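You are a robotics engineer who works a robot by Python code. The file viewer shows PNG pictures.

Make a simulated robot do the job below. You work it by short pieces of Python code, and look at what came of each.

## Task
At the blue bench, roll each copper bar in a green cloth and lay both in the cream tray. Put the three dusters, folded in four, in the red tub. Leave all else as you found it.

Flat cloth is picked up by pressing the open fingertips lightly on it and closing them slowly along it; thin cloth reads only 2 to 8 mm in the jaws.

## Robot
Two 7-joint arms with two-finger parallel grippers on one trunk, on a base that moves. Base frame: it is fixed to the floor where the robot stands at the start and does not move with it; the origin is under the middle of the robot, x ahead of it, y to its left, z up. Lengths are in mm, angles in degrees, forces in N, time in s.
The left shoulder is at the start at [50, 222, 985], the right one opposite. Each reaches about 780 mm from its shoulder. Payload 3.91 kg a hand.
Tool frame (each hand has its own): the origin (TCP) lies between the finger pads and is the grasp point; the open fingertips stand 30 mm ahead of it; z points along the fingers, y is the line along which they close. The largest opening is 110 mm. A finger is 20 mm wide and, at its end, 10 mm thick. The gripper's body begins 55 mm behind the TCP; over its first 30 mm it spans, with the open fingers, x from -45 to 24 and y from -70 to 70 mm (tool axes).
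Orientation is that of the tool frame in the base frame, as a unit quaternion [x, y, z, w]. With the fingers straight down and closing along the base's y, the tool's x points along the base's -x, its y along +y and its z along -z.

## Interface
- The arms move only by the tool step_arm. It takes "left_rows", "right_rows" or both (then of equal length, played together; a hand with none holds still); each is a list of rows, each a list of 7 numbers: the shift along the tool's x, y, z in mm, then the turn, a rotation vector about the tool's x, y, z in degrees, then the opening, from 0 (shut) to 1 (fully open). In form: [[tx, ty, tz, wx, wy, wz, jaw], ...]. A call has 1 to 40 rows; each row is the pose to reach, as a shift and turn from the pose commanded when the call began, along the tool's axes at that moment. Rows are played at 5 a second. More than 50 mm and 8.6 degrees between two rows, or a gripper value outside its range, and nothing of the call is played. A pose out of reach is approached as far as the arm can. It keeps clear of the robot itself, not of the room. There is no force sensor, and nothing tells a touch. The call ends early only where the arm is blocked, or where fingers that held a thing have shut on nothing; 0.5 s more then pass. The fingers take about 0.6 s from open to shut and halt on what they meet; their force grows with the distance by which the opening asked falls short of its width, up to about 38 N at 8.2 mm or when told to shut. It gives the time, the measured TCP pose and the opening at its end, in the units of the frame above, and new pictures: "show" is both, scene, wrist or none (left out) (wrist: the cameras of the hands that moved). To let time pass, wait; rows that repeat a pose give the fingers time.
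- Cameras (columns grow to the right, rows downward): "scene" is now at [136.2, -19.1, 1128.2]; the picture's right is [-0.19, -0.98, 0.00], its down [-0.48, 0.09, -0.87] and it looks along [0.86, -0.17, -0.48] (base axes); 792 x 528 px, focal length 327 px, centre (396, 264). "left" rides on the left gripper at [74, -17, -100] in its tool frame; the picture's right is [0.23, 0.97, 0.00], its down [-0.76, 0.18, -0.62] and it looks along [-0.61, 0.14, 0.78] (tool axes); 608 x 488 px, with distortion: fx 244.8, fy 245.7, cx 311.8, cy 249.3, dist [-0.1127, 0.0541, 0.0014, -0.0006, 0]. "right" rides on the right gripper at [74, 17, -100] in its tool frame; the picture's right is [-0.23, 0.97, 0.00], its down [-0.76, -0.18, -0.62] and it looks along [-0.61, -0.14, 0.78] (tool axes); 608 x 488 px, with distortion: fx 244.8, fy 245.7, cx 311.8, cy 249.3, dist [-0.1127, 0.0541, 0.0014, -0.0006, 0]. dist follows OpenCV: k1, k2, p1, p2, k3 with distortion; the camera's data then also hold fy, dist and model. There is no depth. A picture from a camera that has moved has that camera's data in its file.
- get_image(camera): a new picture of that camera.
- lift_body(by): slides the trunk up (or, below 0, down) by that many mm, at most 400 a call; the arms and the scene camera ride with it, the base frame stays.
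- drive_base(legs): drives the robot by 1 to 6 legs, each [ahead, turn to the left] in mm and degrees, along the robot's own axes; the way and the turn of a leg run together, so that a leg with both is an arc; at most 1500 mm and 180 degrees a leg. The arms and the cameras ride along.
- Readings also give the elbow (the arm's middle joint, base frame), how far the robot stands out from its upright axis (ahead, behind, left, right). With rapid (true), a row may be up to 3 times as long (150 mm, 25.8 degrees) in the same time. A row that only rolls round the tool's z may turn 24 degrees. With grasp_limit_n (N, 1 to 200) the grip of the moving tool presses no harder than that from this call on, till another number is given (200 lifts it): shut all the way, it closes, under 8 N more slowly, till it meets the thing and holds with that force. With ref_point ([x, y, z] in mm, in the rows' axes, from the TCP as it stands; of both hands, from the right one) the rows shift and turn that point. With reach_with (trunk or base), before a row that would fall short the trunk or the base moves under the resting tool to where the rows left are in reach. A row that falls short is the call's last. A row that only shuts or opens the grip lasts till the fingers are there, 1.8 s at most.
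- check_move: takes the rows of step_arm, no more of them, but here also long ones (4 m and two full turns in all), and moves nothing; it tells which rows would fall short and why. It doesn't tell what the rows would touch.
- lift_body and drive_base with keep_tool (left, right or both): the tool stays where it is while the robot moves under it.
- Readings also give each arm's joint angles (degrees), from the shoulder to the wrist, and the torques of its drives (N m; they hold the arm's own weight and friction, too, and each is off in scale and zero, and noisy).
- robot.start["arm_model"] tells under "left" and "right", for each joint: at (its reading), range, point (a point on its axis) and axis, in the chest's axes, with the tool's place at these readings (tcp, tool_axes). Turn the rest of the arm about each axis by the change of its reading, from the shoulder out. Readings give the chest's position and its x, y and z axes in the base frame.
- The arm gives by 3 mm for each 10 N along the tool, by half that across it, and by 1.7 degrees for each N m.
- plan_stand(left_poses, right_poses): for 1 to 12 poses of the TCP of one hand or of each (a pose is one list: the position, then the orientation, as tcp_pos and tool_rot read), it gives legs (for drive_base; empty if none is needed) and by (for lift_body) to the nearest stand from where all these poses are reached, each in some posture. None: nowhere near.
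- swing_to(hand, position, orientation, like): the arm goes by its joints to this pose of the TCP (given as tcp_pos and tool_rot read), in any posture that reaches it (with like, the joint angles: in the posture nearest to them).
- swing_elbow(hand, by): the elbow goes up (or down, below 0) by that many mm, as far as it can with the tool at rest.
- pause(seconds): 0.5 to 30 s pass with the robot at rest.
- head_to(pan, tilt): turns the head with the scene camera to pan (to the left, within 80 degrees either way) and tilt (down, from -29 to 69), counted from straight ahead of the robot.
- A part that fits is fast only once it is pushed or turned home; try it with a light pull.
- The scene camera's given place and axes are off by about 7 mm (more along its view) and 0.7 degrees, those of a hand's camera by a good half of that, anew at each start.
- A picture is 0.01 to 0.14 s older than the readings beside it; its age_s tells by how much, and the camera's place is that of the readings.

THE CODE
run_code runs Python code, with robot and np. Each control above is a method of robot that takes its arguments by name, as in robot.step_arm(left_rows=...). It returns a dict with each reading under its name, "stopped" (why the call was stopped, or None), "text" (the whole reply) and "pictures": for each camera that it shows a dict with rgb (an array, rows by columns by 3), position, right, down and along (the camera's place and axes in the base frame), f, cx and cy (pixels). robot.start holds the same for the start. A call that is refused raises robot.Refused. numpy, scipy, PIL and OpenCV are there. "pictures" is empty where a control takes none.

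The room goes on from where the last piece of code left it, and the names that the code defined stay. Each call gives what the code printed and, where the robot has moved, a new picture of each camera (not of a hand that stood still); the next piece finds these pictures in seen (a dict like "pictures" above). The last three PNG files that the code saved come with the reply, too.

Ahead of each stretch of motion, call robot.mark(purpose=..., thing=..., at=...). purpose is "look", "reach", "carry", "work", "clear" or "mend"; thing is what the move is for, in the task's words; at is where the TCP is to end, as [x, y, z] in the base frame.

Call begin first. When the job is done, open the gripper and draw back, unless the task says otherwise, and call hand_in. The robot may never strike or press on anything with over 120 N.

Request:
begin()

```text
The code runs in /workdir/runs/start0.
time_s: 0.0
left_tcp_pos: [321.7, 113.9, 1079.2]
left_tool_rot: [0.0, 1.0, 0.0, 0.0]
left_gripper_width: 110.2
left_joint angles: [147.8, 32.2, -104.8, 99.9, 140.2, -99.9, 65.6]
left_joint torques: [7.6, -0.78, 3.38, -3.69, -0.04, 0.05, 0.05]
left_elbow: [194.0, 365.0, 1204.0]
right_tcp_pos: [324.7, -104.5, 1076.2]
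right_tool_rot: [0.0, 1.0, 0.0, 0.0]
right_gripper_width: 110.2
right_joint angles: [148.7, 30.2, -106.9, 99.2, -38.8, 98.1, -115.1]
right_joint torques: [7.81, -0.91, 3.68, -4.04, 0.01, 0.03, 0.0]
right_elbow: [193.0, -356.0, 1210.0]
trunk travel left (down, up): [-227.0, 255.0]
robot x, y, heading: [1.8, -1.6, 0.1]
stands out: [370.0, 290.0, 430.0, 420.0]
chest position: [-0.0, -0.0, 985.3]
chest axes: [[1.0, 0.0, 0.0], [0.0, 1.0, 0.0], [0.0, 0.0, 1.0]]
head pan, tilt: [-11.2, 29.0]
at 0 s; pictures: scene, right, left
```

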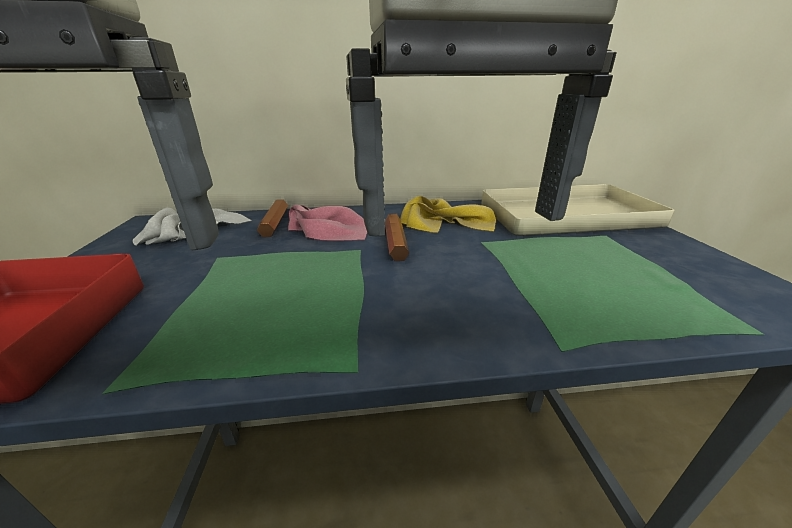

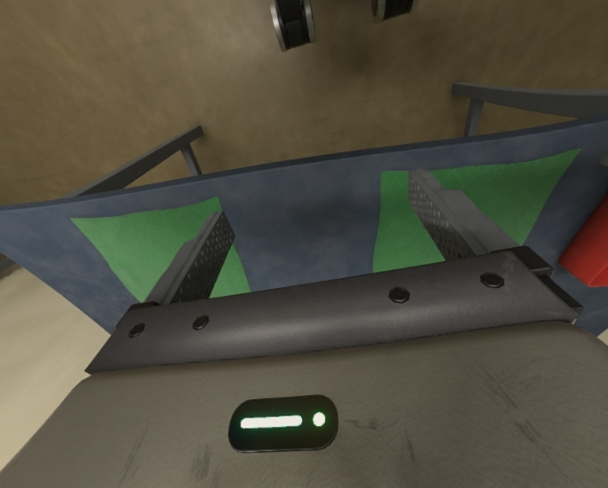

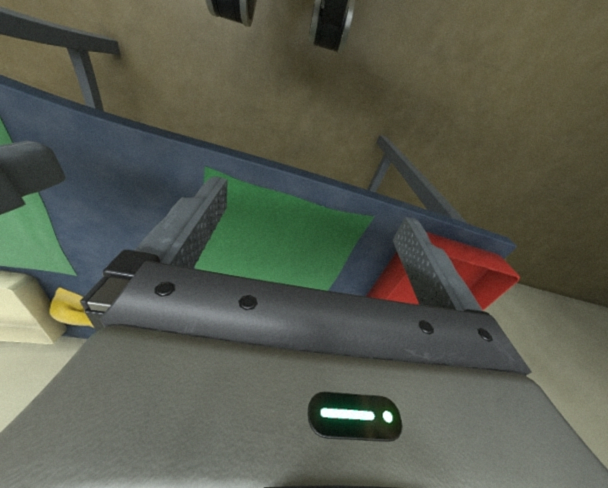

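```python
import json
s=robot.start
for k,v in s.items():
    if k not in('pictures','text'): print(k,v)
for c,p in s['pictures'].items():
    print(c,{k:(v if k!='rgb' else v.shape) for k,v in p.items()})
from PIL import Image
im=Image.fromarray(s['pictures']['scene']['rgb'])
im.crop((100,170,700,400)).resize((1800,690),Image.LANCZOS).save('a.png')
```

```text
stopped None
time_s 0.0
left_tcp_pos [321.7, 113.9, 1079.2]
left_tool_rot [0.0, 1.0, 0.0, 0.0]
left_gripper_width 110.2
left_joint angles [147.8, 32.2, -104.8, 99.9, 140.2, -99.9, 65.6]
left_joint torques [7.6, -0.78, 3.38, -3.69, -0.04, 0.05, 0.05]
left_elbow [194.0, 365.0, 1204.0]
right_tcp_pos [324.7, -104.5, 1076.2]
right_tool_rot [0.0, 1.0, 0.0, 0.0]
right_gripper_width 110.2
right_joint angles [148.7, 30.2, -106.9, 99.2, -38.8, 98.1, -115.1]
right_joint torques [7.81, -0.91, 3.68, -4.04, 0.01, 0.03, 0.0]
right_elbow [193.0, -356.0, 1210.0]
trunk travel left (down, up) [-227.0, 255.0]
robot x, y, heading [1.8, -1.6, 0.1]
stands out [370.0, 290.0, 430.0, 420.0]
chest position [-0.0, -0.0, 985.3]
chest axes [[1.0, 0.0, 0.0], [0.0, 1.0, 0.0], [0.0, 0.0, 1.0]]
head pan, tilt [-11.2, 29.0]
arm_model {'left': {'at': [147.76, 32.25, -104.78, 99.87, 140.17, -99.95, 65.6], 'range': [[-66.0, 170.0], [-23.0, 147.0], [-147.0, 147.0], [2.0, 144.0], [-164.0, 164.0], [-115.0, 115.0], [-172.0, 172.0]], 'point': [[50.0, 157.8, 0.0], [50.0, 222.2, 0.0], [90.3, 269.9, 63.9], [194.1, 364.7, 218.9], [242.1, 289.7, 250.0], [321.7, 114.0, 283.9], [321.7, 114.0, 228.9]], 'axis': [[0.0, -1.0, 0.0], [-0.8458, 0.0, 0.5334], [-0.4512, -0.5335, -0.7154], [0.7452, 0.2158, -0.6309], [-0.4064, 0.8972, -0.1732], [-0.9109, -0.4126, 0.0001], [0.0, 0.0004, 1.0]], 'slides': [False, False, False, False, False, False, False], 'tcp': [321.7, 113.9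, 93.9], 'tool_axes': [[-1.0, 0.0005, 0.0], [0.0005, 1.0, -0.0004], [0.0, -0.0004, -1.0]]}, 'right': {'at': [148.75, 30.23, -106.87, 99.17, -38.82, 98.05, -115.14], 'range': [[-66.0, 170.0], [-23.0, 147.0], [-147.0, 147.0], [2.0, 144.0], [-164.0, 164.0], [-115.0, 115.0], [-172.0, 172.0]], 'point': [[50.0, -157.8, 0.0], [50.0, -222.2, 0.0], [90.0, -267.2, 65.9], [193.4, -355.5, 225.1], [242.5, -280.2, 253.4], [324.8, -104.6, 280.9], [324.8, -104.6, 225.9]], 'axis': [[0.0, -1.0, 0.0], [0.8549, 0.0, -0.5188], [0.4483, -0.5034, 0.7387], [-0.7424, 0.2507, 0.6213], [0.4202, 0.8965, 0.1404], [-0.9055, 0.4243, 0.0009], [-0.0007, 0.0006, -1.0]], 'slides': [False, False, False, False, False, False, False], 'tcp': [324.7, -104.5, 90.9], 'tool_axes': [[-1.0, -0.0007, 0.0007], [-0.0007, 1.0, 0.0006], [-0.0007, 0.0006, -1.0]]}}
scene {'position': array([ 136.2,  -19.1, 1128.2]), 'right': array([-0.1946, -0.9809,  0.    ]), 'down': array([-0.4751,  0.0943, -0.8748]), 'along': array([ 0.8581, -0.1702, -0.4844]), 'f': 327.2, 'cx': 396.0, 'cy': 264.0, 'age_s': 0.023, 'rgb': (528, 792, 3)}
right {'position': array([ 250.7,  -87.6, 1177.1]), 'right': array([2.266e-01, 9.740e-01, 5.000e-04]), 'down': array([ 0.7628, -0.1778,  0.6218]), 'along': array([ 0.6056, -0.1405, -0.7832]), 'f': 244.8, 'cx': 311.8, 'cy': 249.3, 'fy': 245.7, 'dist': array([-0.1127,  0.0541,  0.0014, -0.0006,  0.    ]), 'model': 'radial', 'age_s': 0.05, 'rgb': (488, 608, 3)}
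left {'position': array([ 248.6,   97.2, 1179. ]), 'right': array([-2.264e-01,  9.741e-01,  2.000e-04]), 'down': array([0.7624, 0.177 , 0.6225]), 'along': array([ 0.6062,  0.1412, -0.7827]), 'f': 244.8, 'cx': 311.8, 'cy': 249.3, 'fy': 245.7, 'dist': array([-0.1127,  0.0541,  0.0014, -0.0006,  0.    ]), 'model': 'radial', 'age_s': 0.049, 'rgb': (488, 608, 3)}
at 0 s; pictures: a.png
```

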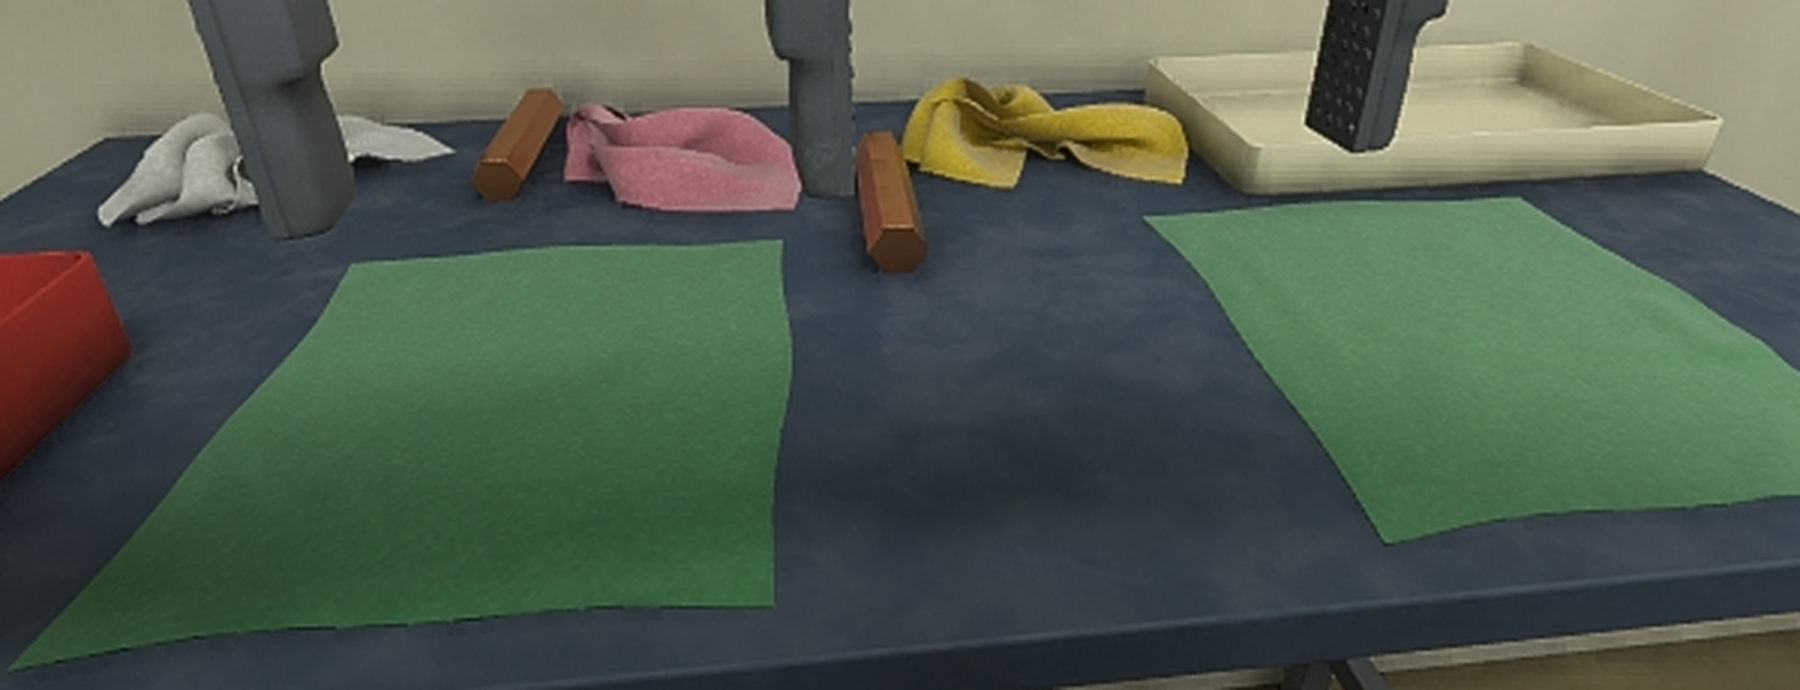

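```python
import cv2
from scipy.spatial.transform import Rotation as Rot, Slerp
np.set_printoptions(precision=1,suppress=True)
def ray(p,u,v):
    if 'dist' in p and p.get('dist') is not None:
        K=np.array([[p['f'],0,p['cx']],[0,p['fy'],p['cy']],[0,0,1]])
        x,y=cv2.undistortPointsIter(np.array([[[u,v]]],float),K,np.array(p['dist']),None,None,(3,100,1e-9))[0,0]
    else:
        x,y=(u-p['cx'])/p['f'],(v-p['cy'])/p['f']
    d=np.array(p['along'])+x*np.array(p['right'])+y*np.array(p['down'])
    return np.array(p['position'],float),d/np.linalg.norm(d)
def onz(p,u,v,z):
    o,d=ray(p,u,v); return o+d*(z-o[2])/d[2]
def tri(*obs):
    A=np.zeros((3,3));b=np.zeros(3);R=[]
    for p,u,v in obs:
        o,d=ray(p,u,v);M=np.eye(3)-np.outer(d,d);A+=M;b+=M@o;R.append((o,M))
    X=np.linalg.solve(A,b)
    return X,[round(float(np.linalg.norm(M@(X-o))),1) for o,M in R]
def proj(p,X):
    X=np.atleast_2d(np.array(X,float))-np.array(p['position'])
    x=X@np.array(p['right']);y=X@np.array(p['down']);z=X@np.array(p['along'])
    x=x/z;y=y/z
    if p.get('dist') is not None:
        k1,k2,p1,p2,k3=p['dist'];r2=x*x+y*y;g=1+k1*r2+k2*r2*r2+k3*r2**3
        x,y=x*g+2*p1*x*y+p2*(r2+2*x*x),y*g+p1*(r2+2*y*y)+2*p2*x*y
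    uv=np.stack([p['cx']+p['f']*x,p['cy']+p.get('fy',p['f'])*y],1)
    uv[z<=0]=-1e4
    return uv
def crop(p,box,name='a.png',k=None):
    x0,y0,x1,y1=box
    k=k or max(1,min(1500//(x1-x0),1000//(y1-y0)))
    im=cv2.resize(p['rgb'][y0:y1,x0:x1],None,fx=k,fy=k,interpolation=cv2.INTER_CUBIC)
    st=20 if (x1-x0)<350 else 50
    for x in range((x0//st+1)*st,x1,st):
        X=int((x-x0+.5)*k);cv2.line(im,(X,0),(X,8),(255,255,0),1);cv2.putText(im,str(x),(X-12,20),0,.4,(255,255,0),1)
    for y in range((y0//st+1)*st,y1,st):
        Y=int((y-y0+.5)*k);cv2.line(im,(0,Y),(8,Y),(255,255,0),1);cv2.putText(im,str(y),(10,Y+4),0,.4,(255,255,0),1)
    Image.fromarray(im).save(name)
P0=robot.start['pictures'];S,L,R=P0['scene'],P0['left'],P0['right']
print(tri((S,104,392),(L,375,216),(R,581,150)))
print(tri((S,358,372),(L,205,168),(R,381,170)))
print(tri((S,562,350),(R,219,197)))
print(tri((S,763,334),(R,70,218)))
print(tri((S,481,242),(L,76,276)))
```

```text
(array([415. , 232.3, 856.5]), [6.1, 3.4, 3.5])
(array([393. , -23.4, 851.7]), [4.9, 4.0, 4.2])
(array([ 367.6, -250.3,  868.9]), [2.4, 2.4])
(array([ 341.8, -490.1,  872.5]), [3.2, 3.2])
(array([ 686.9, -300. ,  845.2]), [4.3, 4.3])
at 0 s; pictures: none, as the robot has not moved
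```

```python
def topview(p,z,xr=(300,1000),yr=(-800,600),k=1.0,name=None,grid=100):
    H=int((xr[1]-xr[0])*k);W=int((yr[1]-yr[0])*k)
    xs=xr[1]-(np.arange(H)+.5)/k; ys=yr[1]-(np.arange(W)+.5)/k
    X,Y=np.meshgrid(xs,ys,indexing='ij')
    uv=proj(p,np.stack([X.ravel(),Y.ravel(),np.full(X.size,z)],1)).astype(np.float32)
    im=cv2.remap(p['rgb'],uv[:,0].reshape(H,W),uv[:,1].reshape(H,W),cv2.INTER_CUBIC)
    if grid:
        ov=im.copy()
        for x in range(int(np.ceil(xr[0]/grid))*grid,int(xr[1]),grid):
            r=int((xr[1]-x)*k);cv2.line(ov,(0,r),(W,r),(255,255,255),1)
        for y in range(int(np.ceil(yr[0]/grid))*grid,int(yr[1]),grid):
            c=int((yr[1]-y)*k);cv2.line(ov,(c,0),(c,H),(255,255,255),1)
        im=cv2.addWeighted(ov,.25,im,.75,0)
        for x in range(int(np.ceil(xr[0]/grid))*grid,int(xr[1]),grid):
            r=int((xr[1]-x)*k);cv2.putText(im,str(x),(2,r-2),0,.45,(255,255,0),1)
        for y in range(int(np.ceil(yr[0]/grid))*grid,int(yr[1]),grid):
            c=int((yr[1]-y)*k);cv2.putText(im,str(y),(c+2,12),0,.45,(255,255,0),1)
    if name: Image.fromarray(im).save(name)
    return im
topview(S,857,(250,1100),(-900,650),1.0,'a.png');
```

```text
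at 0 s; pictures: a.png
```

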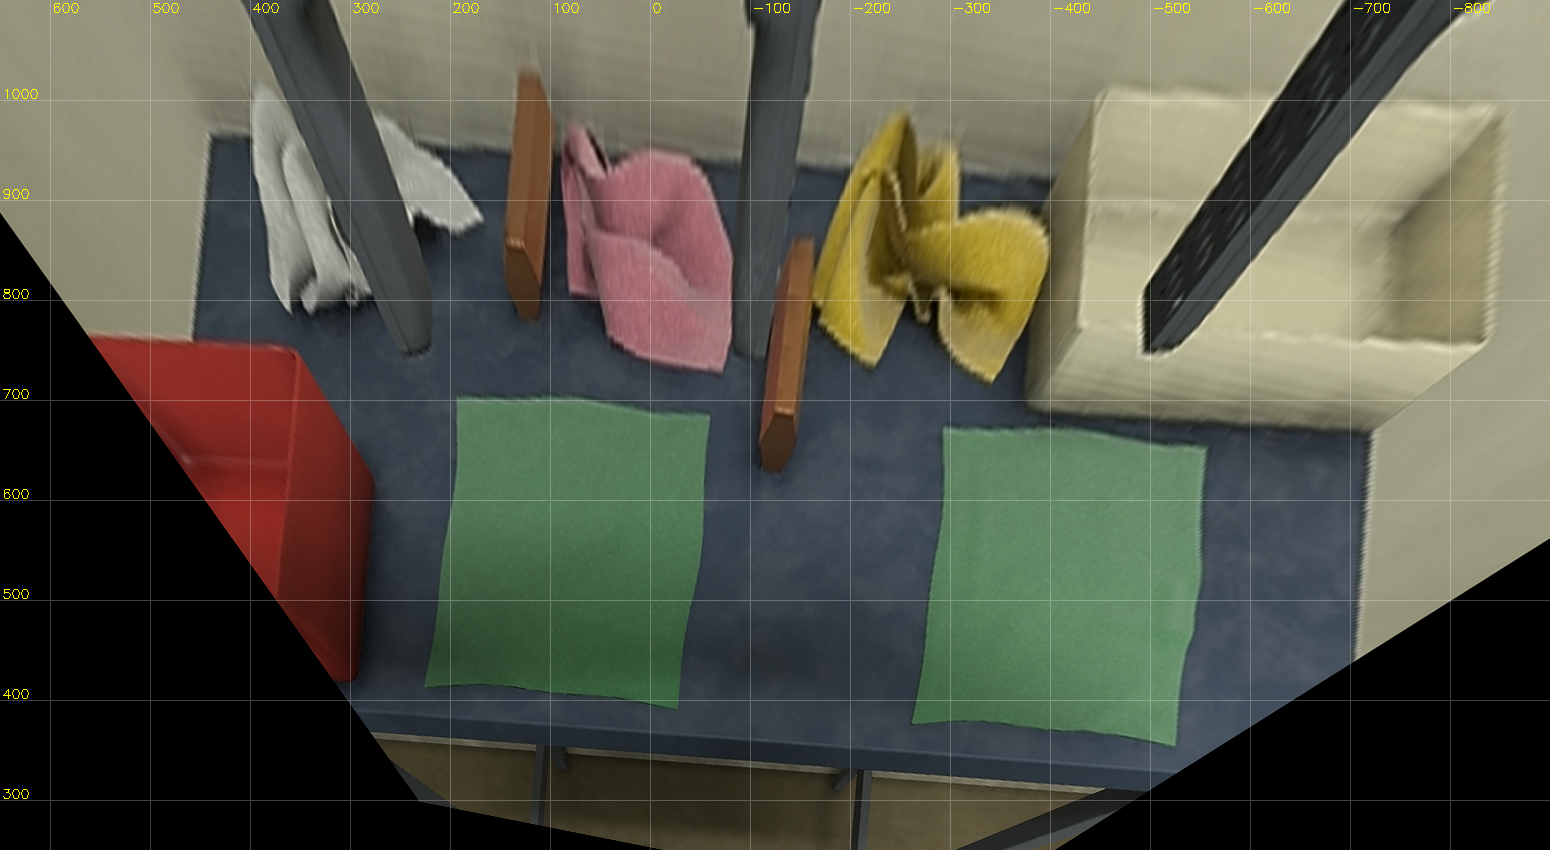

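```python
import time
t=time.time()
robot.mark(purpose="look",thing="blue bench",at=[322,114,1309])
r=robot.lift_body(by=230)
r=robot.head_to(pan=-8,tilt=52)
print(r['text']);print(time.time()-t)
S1=r['pictures']['scene']
topview(S1,857,(200,1050),(-850,650),1.0,'a.png');
```

```text
time_s: 4.6
left_tcp_pos: [321.6, 114.0, 1309.0]
left_tool_rot: [0.0, 1.0, 0.0, 0.0]
left_gripper_width: 110.2
left_joint angles: [147.7, 32.3, -104.6, 99.9, 140.1, -100.0, 65.7]
left_joint torques: [7.68, -0.89, 3.46, -3.78, 0.0, 0.02, 0.05]
left_elbow: [194.0, 365.0, 1434.0]
right_tcp_pos: [324.7, -104.4, 1306.0]
right_tool_rot: [0.0, 1.0, 0.0, 0.0]
right_gripper_width: 110.2
right_joint angles: [148.7, 30.2, -106.8, 99.2, -38.9, 98.1, -115.1]
right_joint torques: [7.79, -0.93, 3.71, -4.06, 0.03, 0.03, 0.01]
right_elbow: [194.0, -356.0, 1440.0]
trunk travel left (down, up): [-457.0, 25.0]
robot x, y, heading: [1.8, -1.6, 0.1]
stands out: [370.0, 290.0, 430.0, 420.0]
chest position: [-0.0, 0.0, 1215.2]
chest axes: [[1.0, 0.0, 0.0], [0.0, 1.0, 0.0], [0.0, 0.0, 1.0]]
head pan, tilt: [-8.0, 52.0]
3.5014586448669434
at 5 s; pictures: scene, right, left, a.png
```

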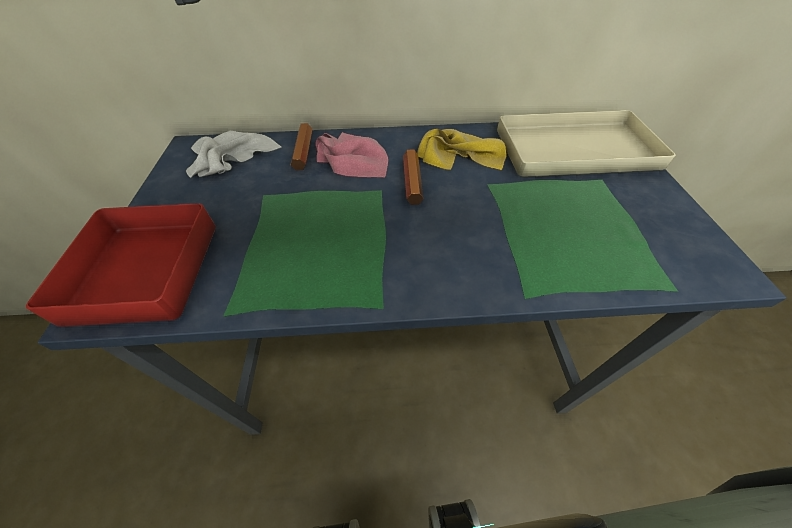

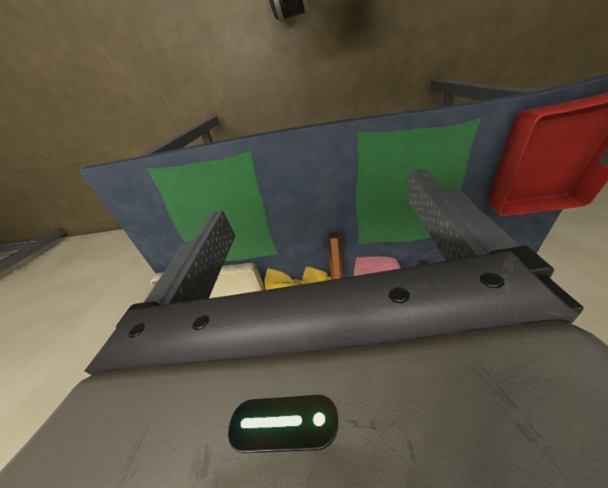

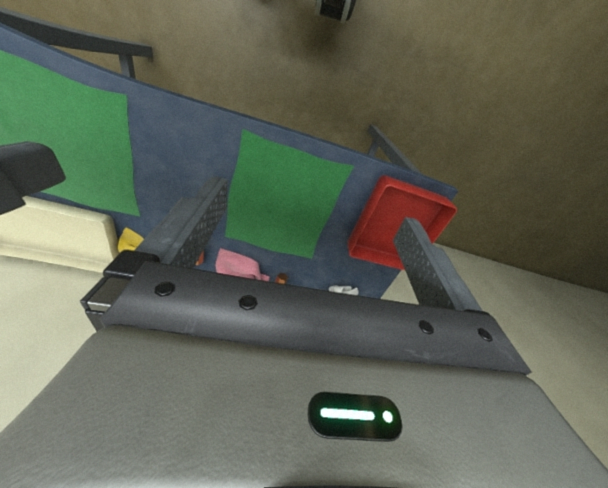

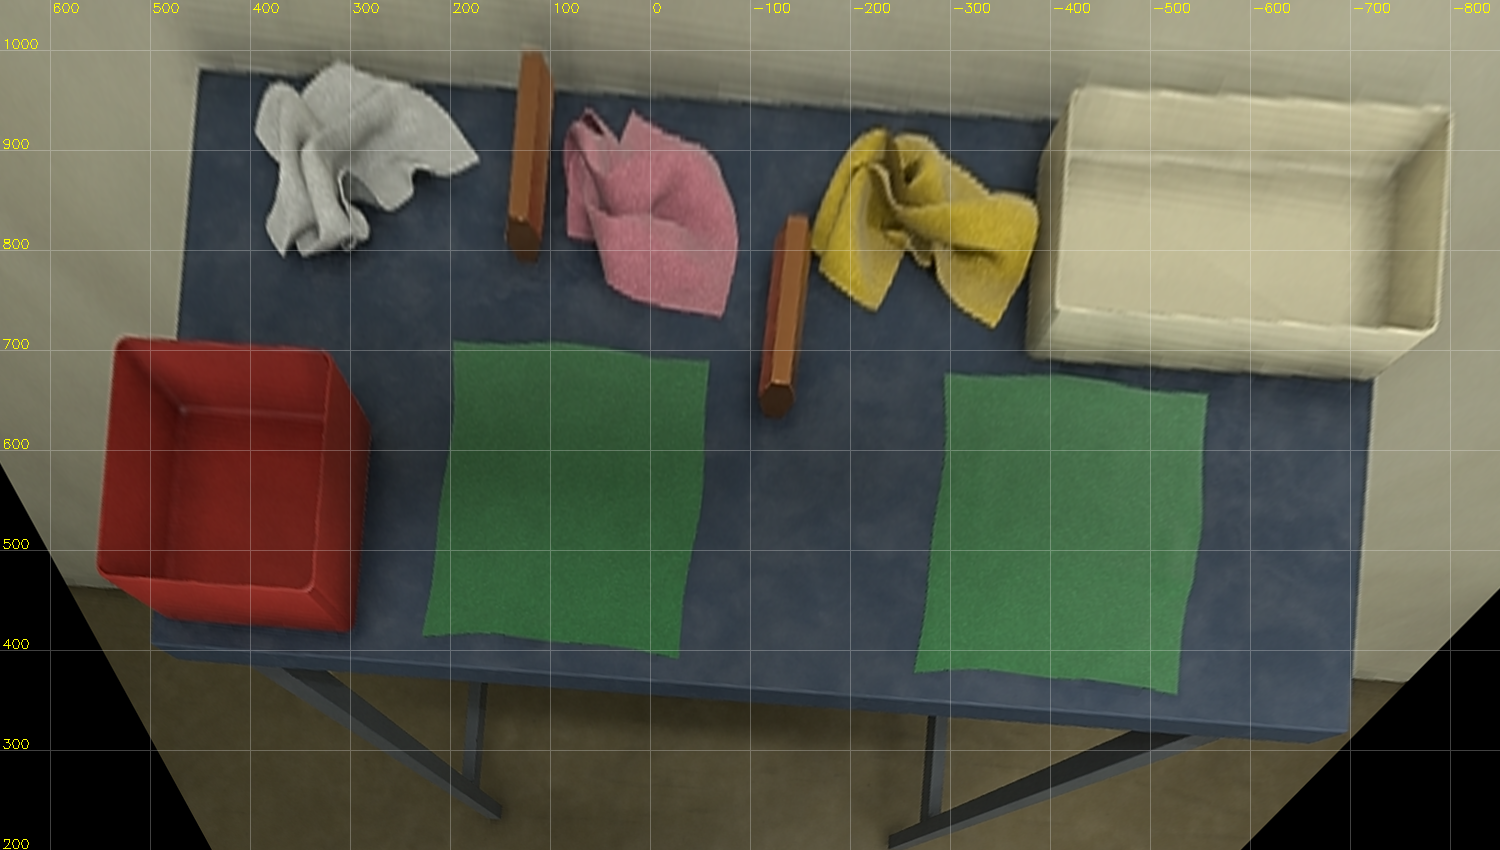

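```python
P1=dict(seen)
def green(rgb):
    f=rgb.astype(np.float32); return np.clip((f[...,1]-0.5*(f[...,0]+f[...,2]))/(f.sum(2)/3+20),0,1)
def refine(p,u,v,w=4):
    g=green(p['rgb']); c=np.array([[[u,v]]],np.float32)
    cv2.cornerSubPix(g,c,(w,w),(-1,-1),(3,50,.001)); return c[0,0].astype(float)
guess={'Lnl':(416,227),'Lnr':(393,-28),'Lfl':(708,197),'Lfr':(689,-59),'Rnl':(378,-264),'Rnr':(357,-526),'Rfl':(676,-295),'Rfr':(655,-557)}
man={('scene',0):{'Lnl':(104,392),'Lnr':(358,372),'Lfl':(216,258),'Lfr':(360,250),'Rnl':(562,350),'Rnr':(763,334),'Rfl':(481,242),'Rfr':(607,236)},
('scene',1):{'Lnl':(225,315),'Lnr':(383,308),'Lfl':(263,195),'Lfr':(382,190),'Rnl':(525,297),'Rnr':(676,291),'Rfl':(488,184),'Rfr':(603,180)},
('left',0):{'Lnl':(375,216),'Lnr':(205,168),'Rfl':(76,276)},
('right',0):{'Lnl':(581,150),'Lnr':(381,170),'Rnl':(219,197),'Rnr':(70,218)},
('left',1):{'Lnl':(354,166),'Lnr':(243,129),'Lfl':(313,259),'Lfr':(226,236),'Rnl':(126,94),'Rfl':(139,216)},
('right',1):{'Lnl':(480,118),'Lnr':(357,133),'Lfr':(359,244),'Rnl':(251,151),'Rnr':(148,168),'Rfl':(276,254)}}
PP=[P0,P1];obs=[]
for (c,i),d in man.items():
    for n,(u,v) in d.items():
        q=refine(PP[i][c],u,v); obs.append((c,PP[i][c],n,q))
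        if np.hypot(*(q-(u,v)))>1.5: print(c,i,n,(u,v),q)
from scipy.optimize import least_squares
CAL={c:np.zeros(6) for c in('scene','left','right')}
def fix(p,c,cal=None):
    cal=CAL[c] if cal is None else cal
    if 'raw' in p: p=p['raw']
    M=np.stack([p['right'],p['down'],p['along']],1).astype(float)
    U,_,Vt=np.linalg.svd(M);M=U@Vt
    M2=M@Rot.from_rotvec(np.radians(cal[3:])).as_matrix()
    q=dict(p);q['raw']=p;q['position']=np.array(p['position'])+M@cal[:3];q['right'],q['down'],q['along']=M2.T
    return q
names=list(guess)
def res(x):
    cal={c:x[6*i:6*i+6] for i,c in enumerate(CAL)};z=x[18];pts={n:np.r_[x[19+2*i:21+2*i],z] for i,n in enumerate(names)}
    out=[]
    for c,p,n,q in obs: out+=list((proj(fix(p,c,cal[c]),pts[n])[0]-q)/.5)
    for c in cal:
        k=1 if c=='scene' else .55
        out+=list(cal[c]/(k*np.array([4,4,6,.45,.45,.45])))
    return np.array(out)
x0=np.r_[np.zeros(18),857,np.ravel([guess[n] for n in names])]
sol=least_squares(res,x0,loss='soft_l1')
cov=np.linalg.inv(sol.jac.T@sol.jac)
print(np.round(sol.x[:18],2).reshape(3,6).tolist(),sol.x[18],np.sqrt(cov[18,18]));print(dict(zip(names,sol.x[19:].reshape(-1,2))));print(sol.fun[:-18].std()*.5, sol.fun[:-18]*.5)
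```

```text
scene 0 Lnl (104, 392) [102.  394.1]
scene 0 Rnl (562, 350) [561.1 351.4]
scene 1 Lnl (225, 315) [223.1 316.1]
scene 1 Rnl (525, 297) [524.4 298.4]
scene 1 Rnr (676, 291) [677.6 291.1]
scene 1 Rfr (603, 180) [601.5 178.8]
left 0 Lnr (205, 168) [204.6 166. ]
right 0 Lnl (581, 150) [581.2 147.2]
right 0 Rnl (219, 197) [217.7 196. ]
left 1 Lfl (313, 259) [311.5 257.8]
[[1.63, 0.74, -1.25, -0.2, -0.55, 0.43], [-0.6, 0.07, -4.7, -0.13, -0.02, -0.02], [1.42, 2.35, 2.33, -0.02, -0.38, -0.25]] 850.4584068257116 1.705617906862878
{'Lnl': array([417.3, 236.5]), 'Lnr': array([393.3, -24.1]), 'Lfl': array([716.7, 204.4]), 'Lfr': array([692.8, -55.9]), 'Rnl': array([ 377.3, -261.1]), 'Rnr': array([ 353.1, -521.8]), 'Rfl': array([ 676.5, -291.9]), 'Rfr': array([ 651. , -552.3])}
0.24052069191985284 [-0.2 -0.  -0.1  0.1  0.1  0.2 -0.2  0.2  0.3  0.   0.   0.1  0.6 -0.5
 -0.5 -0.6  0.1 -0.1  0.1 -0.1 -0.   0.1  0.2 -0.  -0.2 -0.1 -0.4 -0.1
 -0.   0.1  0.6  0.9  0.  -0.1 -0.  -0.   0.  -0.3 -0.2  0.   0.2  0.1
  0.1  0.  -0.2  0.1  0.1  0.  -0.  -0.1 -0.   0.3 -0.1  0.2 -0.2 -0.
  0.1  0.3  0.  -0.1 -0.2 -0.  -0.   0.   0.2 -0.  -0.3 -0.   0.6 -0.1]
at 5 s; pictures: none, as the robot has not moved
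```

```python
for i,c in enumerate(CAL): CAL[c]=sol.x[6*i:6*i+6].copy()
ZT=849.5
S0=fix(P0['scene'],'scene');S1=fix(P1['scene'],'scene')
crop(S1,(170,110,350,200),'a.png',8)
crop(S1,(340,110,520,215),'b.png',8)
crop(S0,(240,190,440,270),'c.png',8)
```

```text
at 5 s; pictures: a.png, b.png, c.png
```

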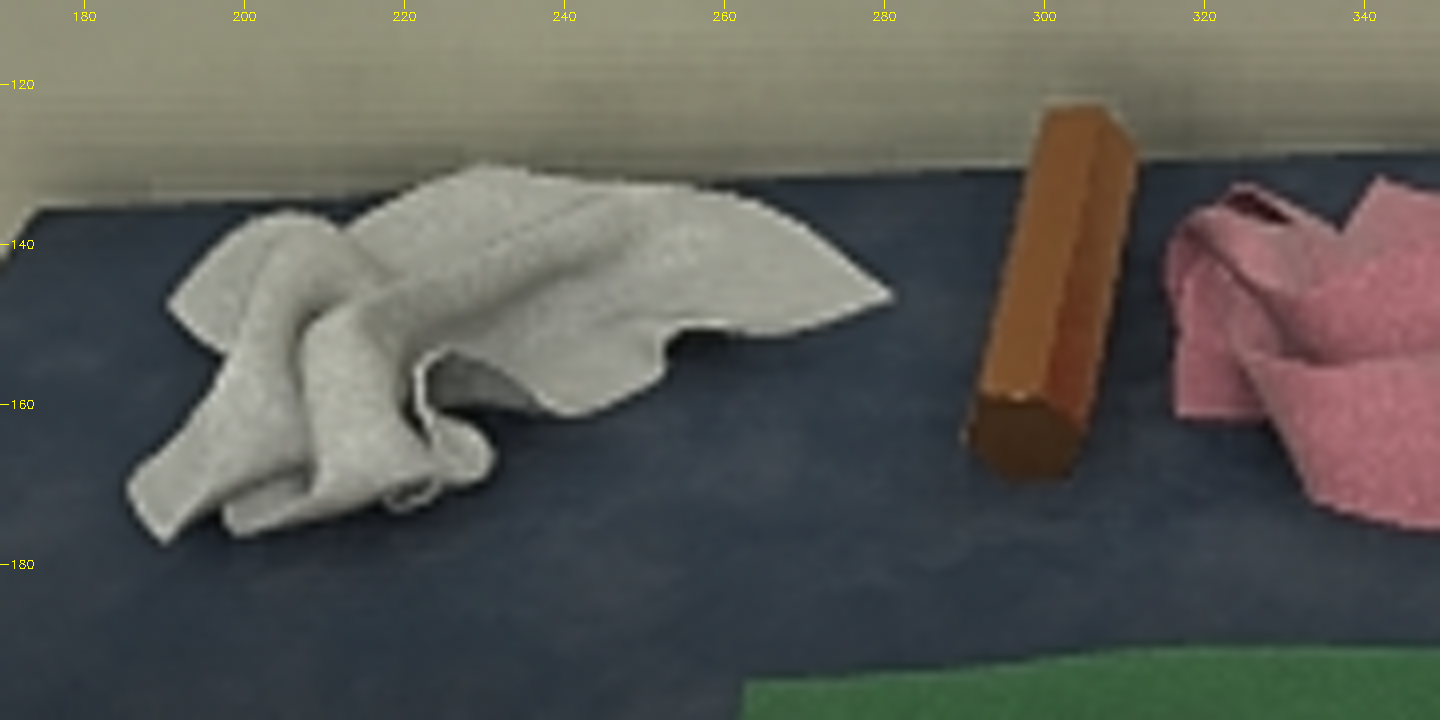

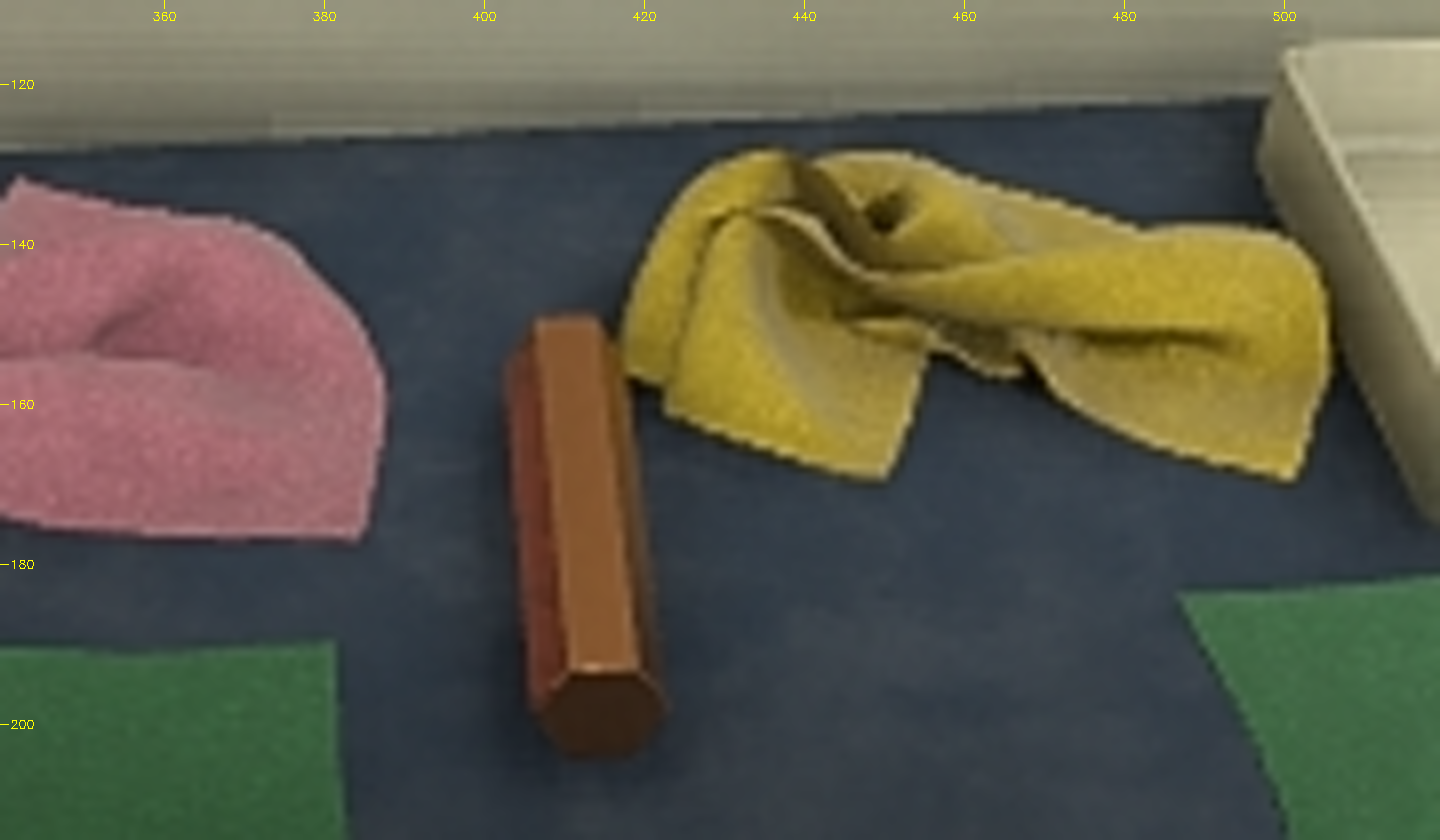

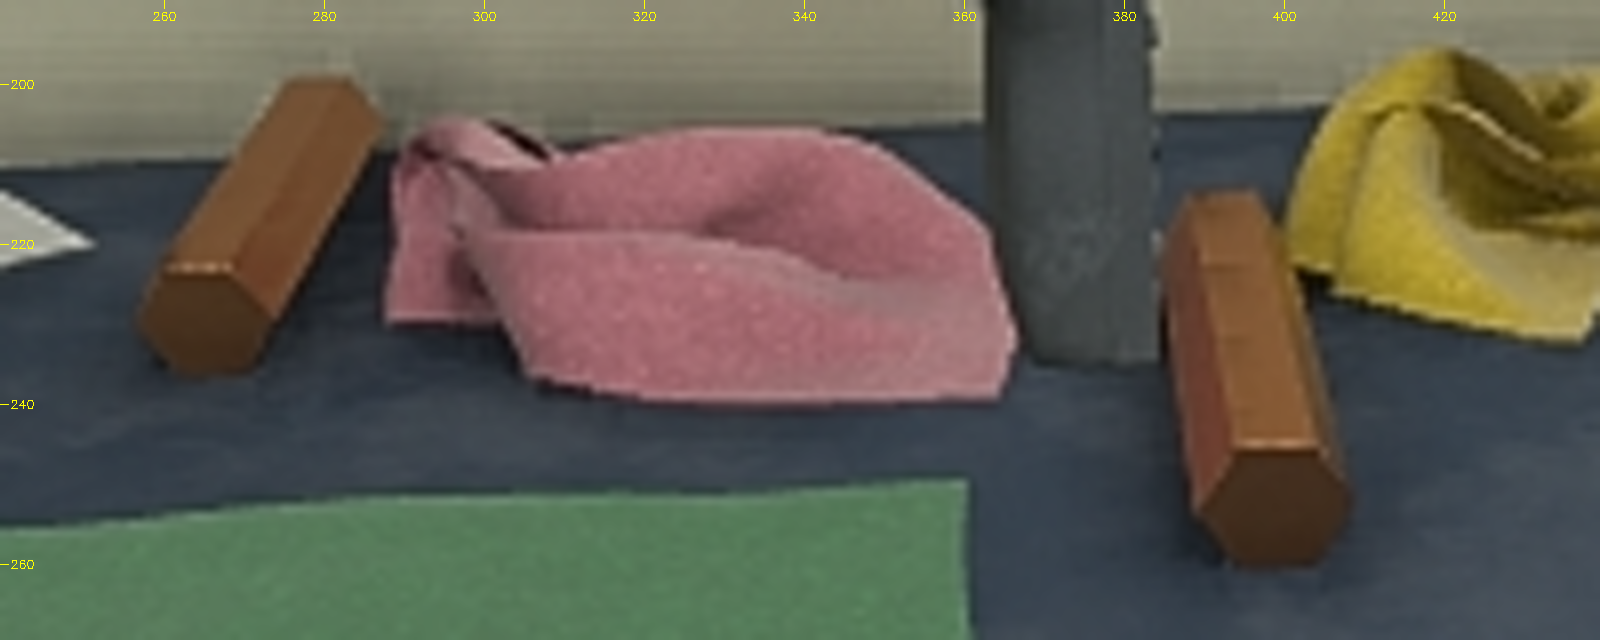

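```python
def cp(box,k,X,Y): return (box[0]+X/k-.5, box[1]+Y/k-.5)
ba,bb,bc=(170,110),(340,110),(240,190)
def T2(b,p1,p0): return tri((S1,*cp(b,8,*p1)),(S0,*cp(bc,8,*p0)))
print('A near top',T2(ba,(1010,397),(200,267)),'far top',T2(ba,(1074,106),(318,76)),'near bot',T2(ba,(1036,479),(212,376)))
print('A l/r',T2(ba,(965,437),(136,321)),T2(ba,(1085,433),(276,318)))
print('B near top',T2(bb,(603,668),(1278,445)),'far top',T2(bb,(567,316),(1226,191)),'near bot',T2(bb,(603,760),(1275,568)))
print('B l/r',T2(bb,(536,716),(1196,510)),T2(bb,(668,711),(1354,505)))
for n,p,z in [('A near top',cp(ba,8,1010,397),879),('A far top',cp(ba,8,1074,106),879),('B near top',cp(bb,8,603,668),879),('B far',cp(bb,8,567,316),879)]: print(n,onz(S1,*p,z))
print('bench',[onz(S1,u,v,ZT) for u,v in[(174,136),(39,342),(785,297),(497,122)]])
print('tray',tri((S1,501,116),(S0,484,189)),tri((S1,629,111),(S0,607,185)),tri((S1,675,155),(S0,673,210)),tri((S1,524,160),(S0,518,219)))
print('tub',tri((S1,202,205),(S0,128,254)))
crop(S1,(10,190,240,340),'a.png',6)
crop(S1,(480,100,690,190),'b.png',7)
```

```text
A near top (array([795.8, 128. , 879.9]), [1.3, 1.3]) far top (array([957.6, 116.4, 878.3]), [0.2, 0.2]) near bot (array([800.7, 130.3, 848.1]), [0.4, 0.4])
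A l/r (array([799.7, 146. , 865.4]), [0.1, 0.1]) (array([799.3, 111.8, 863.2]), [0.1, 0.1])
B near top (array([ 636.4, -120.2,  880. ]), [0.3, 0.3]) far top (array([ 794.3, -137.6,  879.4]), [0.4, 0.4]) near bot (array([ 633.8, -119.7,  851.1]), [0.7, 0.7])
B l/r (array([ 637.1, -102.5,  865.8]), [0.3, 0.3]) (array([ 636. , -137.5,  863.7]), [0.1, 0.1])
A near top [796.8 129.6 879. ]
A far top [956.2 116.4 879. ]
B near top [ 637.6 -120.1  879. ]
B far [ 795.  -137.3  879. ]
bench [array([999.8, 467.1, 849.5]), array([412.9, 516.3, 849.5]), array([ 316.5, -690.9,  849.5]), array([ 929.5, -401.5,  849.5])]
tray (array([ 886.4, -387.8,  890.1]), [0.1, 0.1]) (array([ 873.2, -733.2,  881.4]), [1.7, 1.7]) (array([ 670.4, -718.6,  884.2]), [1.1, 1.1]) (array([ 715.8, -387.6,  875.3]), [1.1, 1.1])
tub (array([626.5, 286.1, 912.1]), [0.1, 0.1])
at 5 s; pictures: a.png, b.png
```

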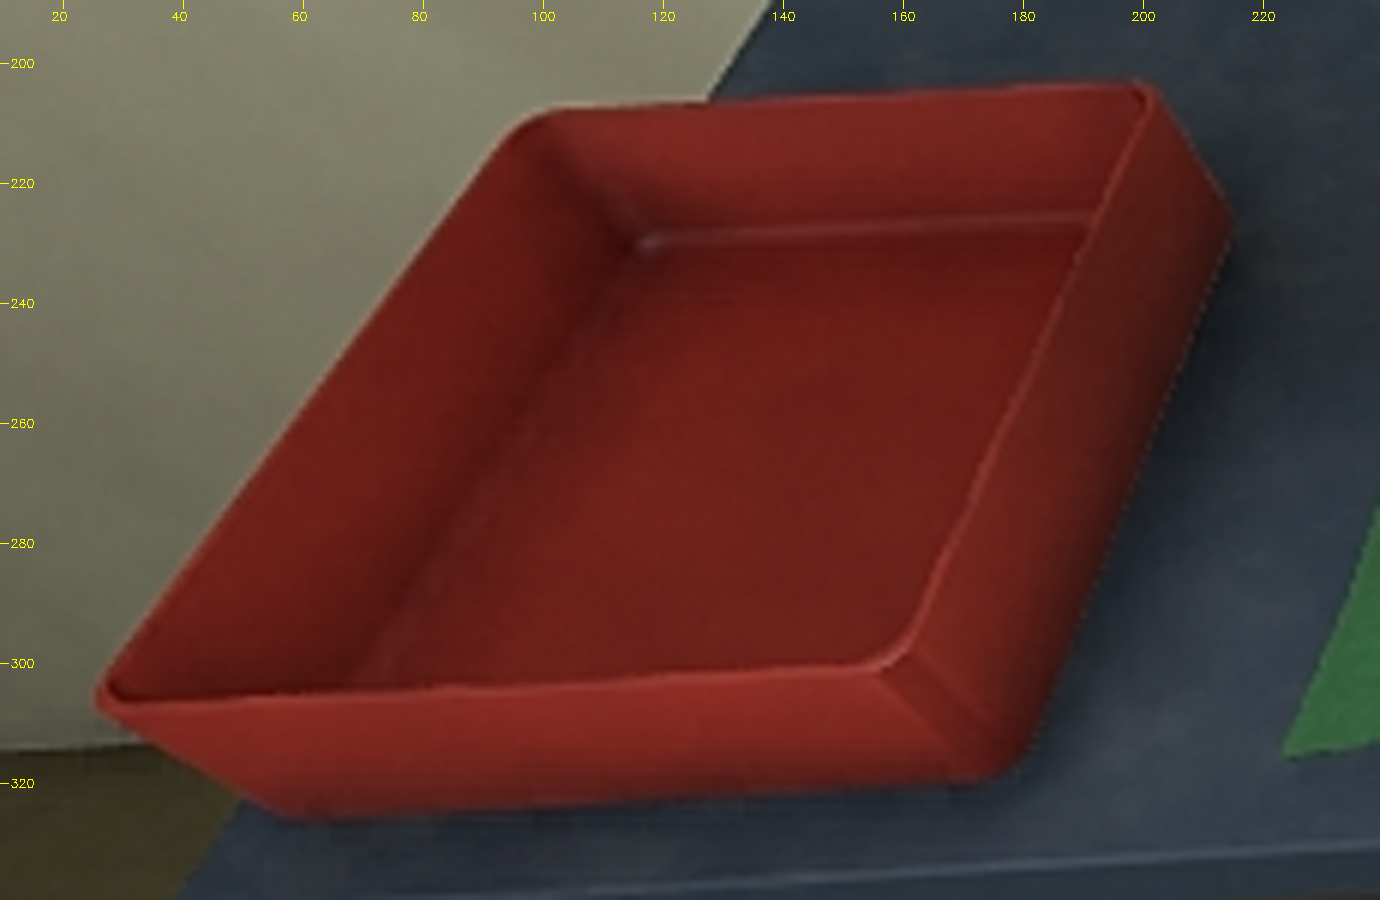

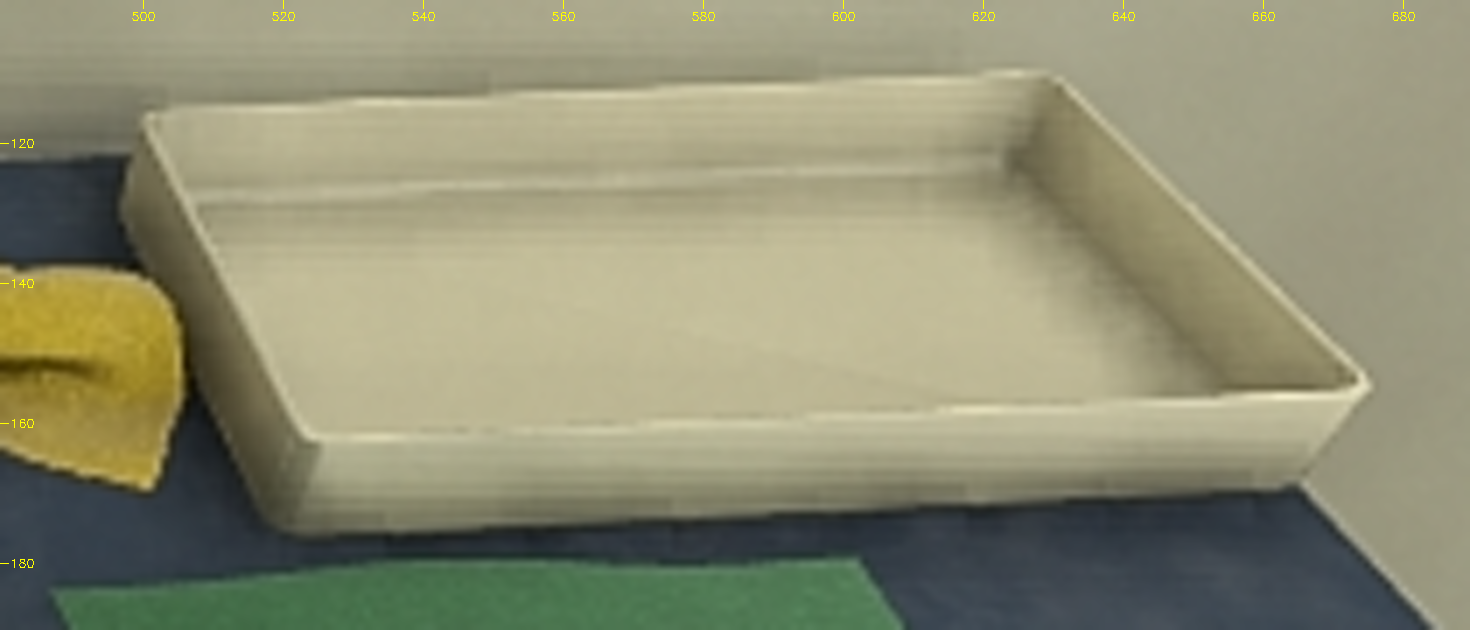

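```python
def Rz(a): return Rot.from_euler('z',a,degrees=True)
def Ry(a): return Rot.from_euler('y',a,degrees=True)
def Rx(a): return Rot.from_euler('x',a,degrees=True)
DOWN=Rot.from_quat([0,1,0,0])
def ori(yaw=0,pitch=0,roll=0):
    # yaw about z; pitch>0: fingers point ahead (yawed frame); roll>0: fingers point left
    return Rz(yaw)*Ry(-pitch)*Rx(roll)*DOWN
def pose(p,R): return list(map(float,p))+list(map(float,R.as_quat()))
for nm,l,r_ in [('A vertical',[pose((877,123,884),ori(-4.7))],None),('A 30',[pose((862,123,884),ori(-4.7,30))],None),('far',[pose((1000,123,884),ori(-4.7))],None),('tray',None,[pose((820,-555,890),ori(85))])]:
    try:
        kw={}
        if l: kw['left_poses']=l
        if r_: kw['right_poses']=r_
        print(nm,robot.plan_stand(**kw)['text'])
    except Exception as e: print(nm,'ERR',e)
print(S1['position'])
print('wall',onz(S1,2,316,0),onz(S1,788,271,0))
print('wheels',onz(S1,452,500,100),onz(fix(P0['right'],'right'),295,48,60),onz(fix(P0['right'],'right'),395,18,60))
print('legs',onz(S1,262,433,0),onz(S1,556,410,0))
crop(S1,(250,440,792,528),'a.png',3)
```

```text
A vertical legs: [[0.0, 26.6], [167.7, 0.0], [0.0, -86.6]]
by: -100.0
A 30 legs: [[225.0, 0.0], [0.0, -15.0]]
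by: 0.0
far legs: None
by: None
tray legs: [[0.0, -68.2], [403.9, 0.0], [0.0, 98.2]]
by: -100.0
[ 117.8  -12.7 1322.4]
wall [1108.4 1706.9    0. ] [  804.6 -2051.8     0. ]
wheels [ 139.4 -172.   100. ] [ 189.9 -143.1   60. ] [190.6 214.3  60. ]
legs [433.6 455.5   0. ] [ 355.3 -640.9    0. ]
at 5 s; pictures: scene, a.png
```

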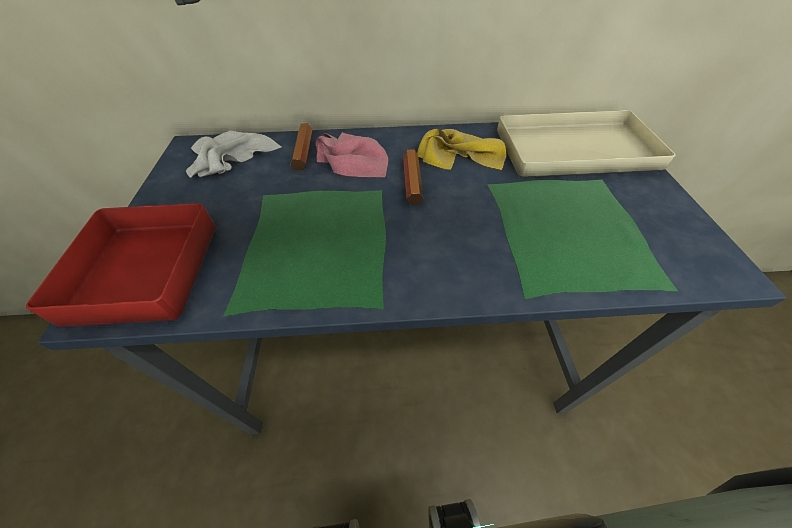

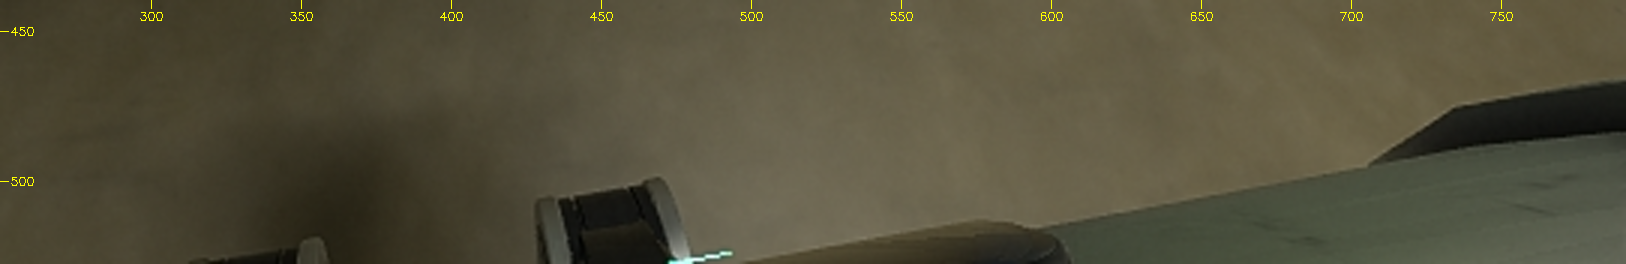

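```python
AM=robot.start['arm_model']
def fk(h,q):
    m=AM[h];Rm=Rot.identity();t=np.zeros(3);pts=[]
    for i in range(7):
        p=np.array(m['point'][i]);a=np.array(m['axis'][i]);a=a/np.linalg.norm(a)
        pts.append(Rm.apply(p)+t)
        Ri=Rot.from_rotvec(a*np.radians(q[i]-m['at'][i]))
        t=t+Rm.apply(p-Ri.apply(p));Rm=Rm*Ri
    return Rm.apply(m['tcp'])+t,Rm*Rot.from_matrix(np.array(m['tool_axes']).T),pts
ST={}
def upd(r):
    for k,v in r.items():
        if k not in('pictures','text'): ST[k]=v
    return r
upd(r)
CMD={}
def meas(h): return np.array(ST[h+'_tcp_pos'],float),Rot.from_quat(ST[h+'_tool_rot'])
def sync(*hs):
    for h in hs or('left','right'):
        p,R_=meas(h);CMD[h]=[p,R_,CMD[h][2] if h in CMD else 110.]
sync()
def rows_of(h,poses,base=None):
    p0,R0=(base or CMD[h])[:2];out=[]
    for p,R_,j in poses:
        out.append([*map(float,R0.inv().apply(np.array(p)-p0)),*map(float,np.degrees((R0.inv()*R_).as_rotvec())),float(np.clip(j/110,0,1))])
    return out
def chk(h,poses,stand=None,dz=0):
    # stand=(x,y,heading): test as if the base stood there
    if stand is not None:
        x,y,a=ST['robot x, y, heading'];Rr=Rz(a-stand[2])
        poses=[(Rr.apply(np.array(p)-[stand[0],stand[1],0])+[x,y,-dz],Rr*R_,j) for p,R_,j in poses]
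    return robot.check_move(**{h+'_rows':rows_of(h,poses)})
YAW=-4.6
EX=Rz(YAW).apply([1,0,0]);EY=Rz(YAW).apply([0,1,0]);EZ=np.array([0,0,1.])
for stand in[(185,-110,-4.6)]:
  for nm,h,p,R_ in [('A','left',(864,124,877),ori(-4.7,35)),('B','right',(716,-129,884),ori(-6,0)),('Lflap l','left',(432,176,880),ori(-94.6)),('Lflap r','right',(420,36,880),ori(85.4)),('Rflap l','left',(392,-322,880),ori(-94.6)),('Rflap r','right',(380,-462,880),ori(85.4)),('tray','right',(805,-553,885),ori(85.4,0,-30)),('tub','left',(525,390,900),ori(-4.6))]:
    print(nm,chk(h,[(np.array(p)+[0,0,100],R_,110),(p,R_,110)],stand,dz=-40)['text'])
```

```text
A every row is in reach
B every row is in reach
Lflap l left hand would fall short: row 1, 2 (row 1: joint 4 at its end (1 is at the shoulder); short by 103.0 mm and 26.0 degrees; another posture of the arm reaches the last pose; with reach_with the robot looks for a place from which the rows are in reach)
Lflap r every row is in reach
Rflap l left hand would fall short: row 1, 2 (row 1: the arm would meet the other arm; short by 256.0 mm and 53.0 degrees; no clear posture reaches the last pose from here; it does with the base -100.0 mm ahead and 0.0 to the left; it does with the tool turned by [0.0, 15.0, 0.0] degrees about the base axes; with reach_with the robot looks for a place from which the rows are in reach)
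Rflap r right hand would fall short: row 1, 2 (row 1: joint 7 at its end (1 is at the shoulder); short by 134.0 mm and 32.0 degrees; another posture of the arm reaches the last pose; with reach_with the robot looks for a place from which the rows are in reach)
tray right hand would fall short: row 1, 2 (row 1: joint 7 at its end (1 is at the shoulder); short by 273.0 mm and 49.0 degrees; another posture of the arm reaches the last pose; with reach_with the robot looks for a place from which the rows are in reach)
tub every row is in reach
at 5 s; pictures: scene
```

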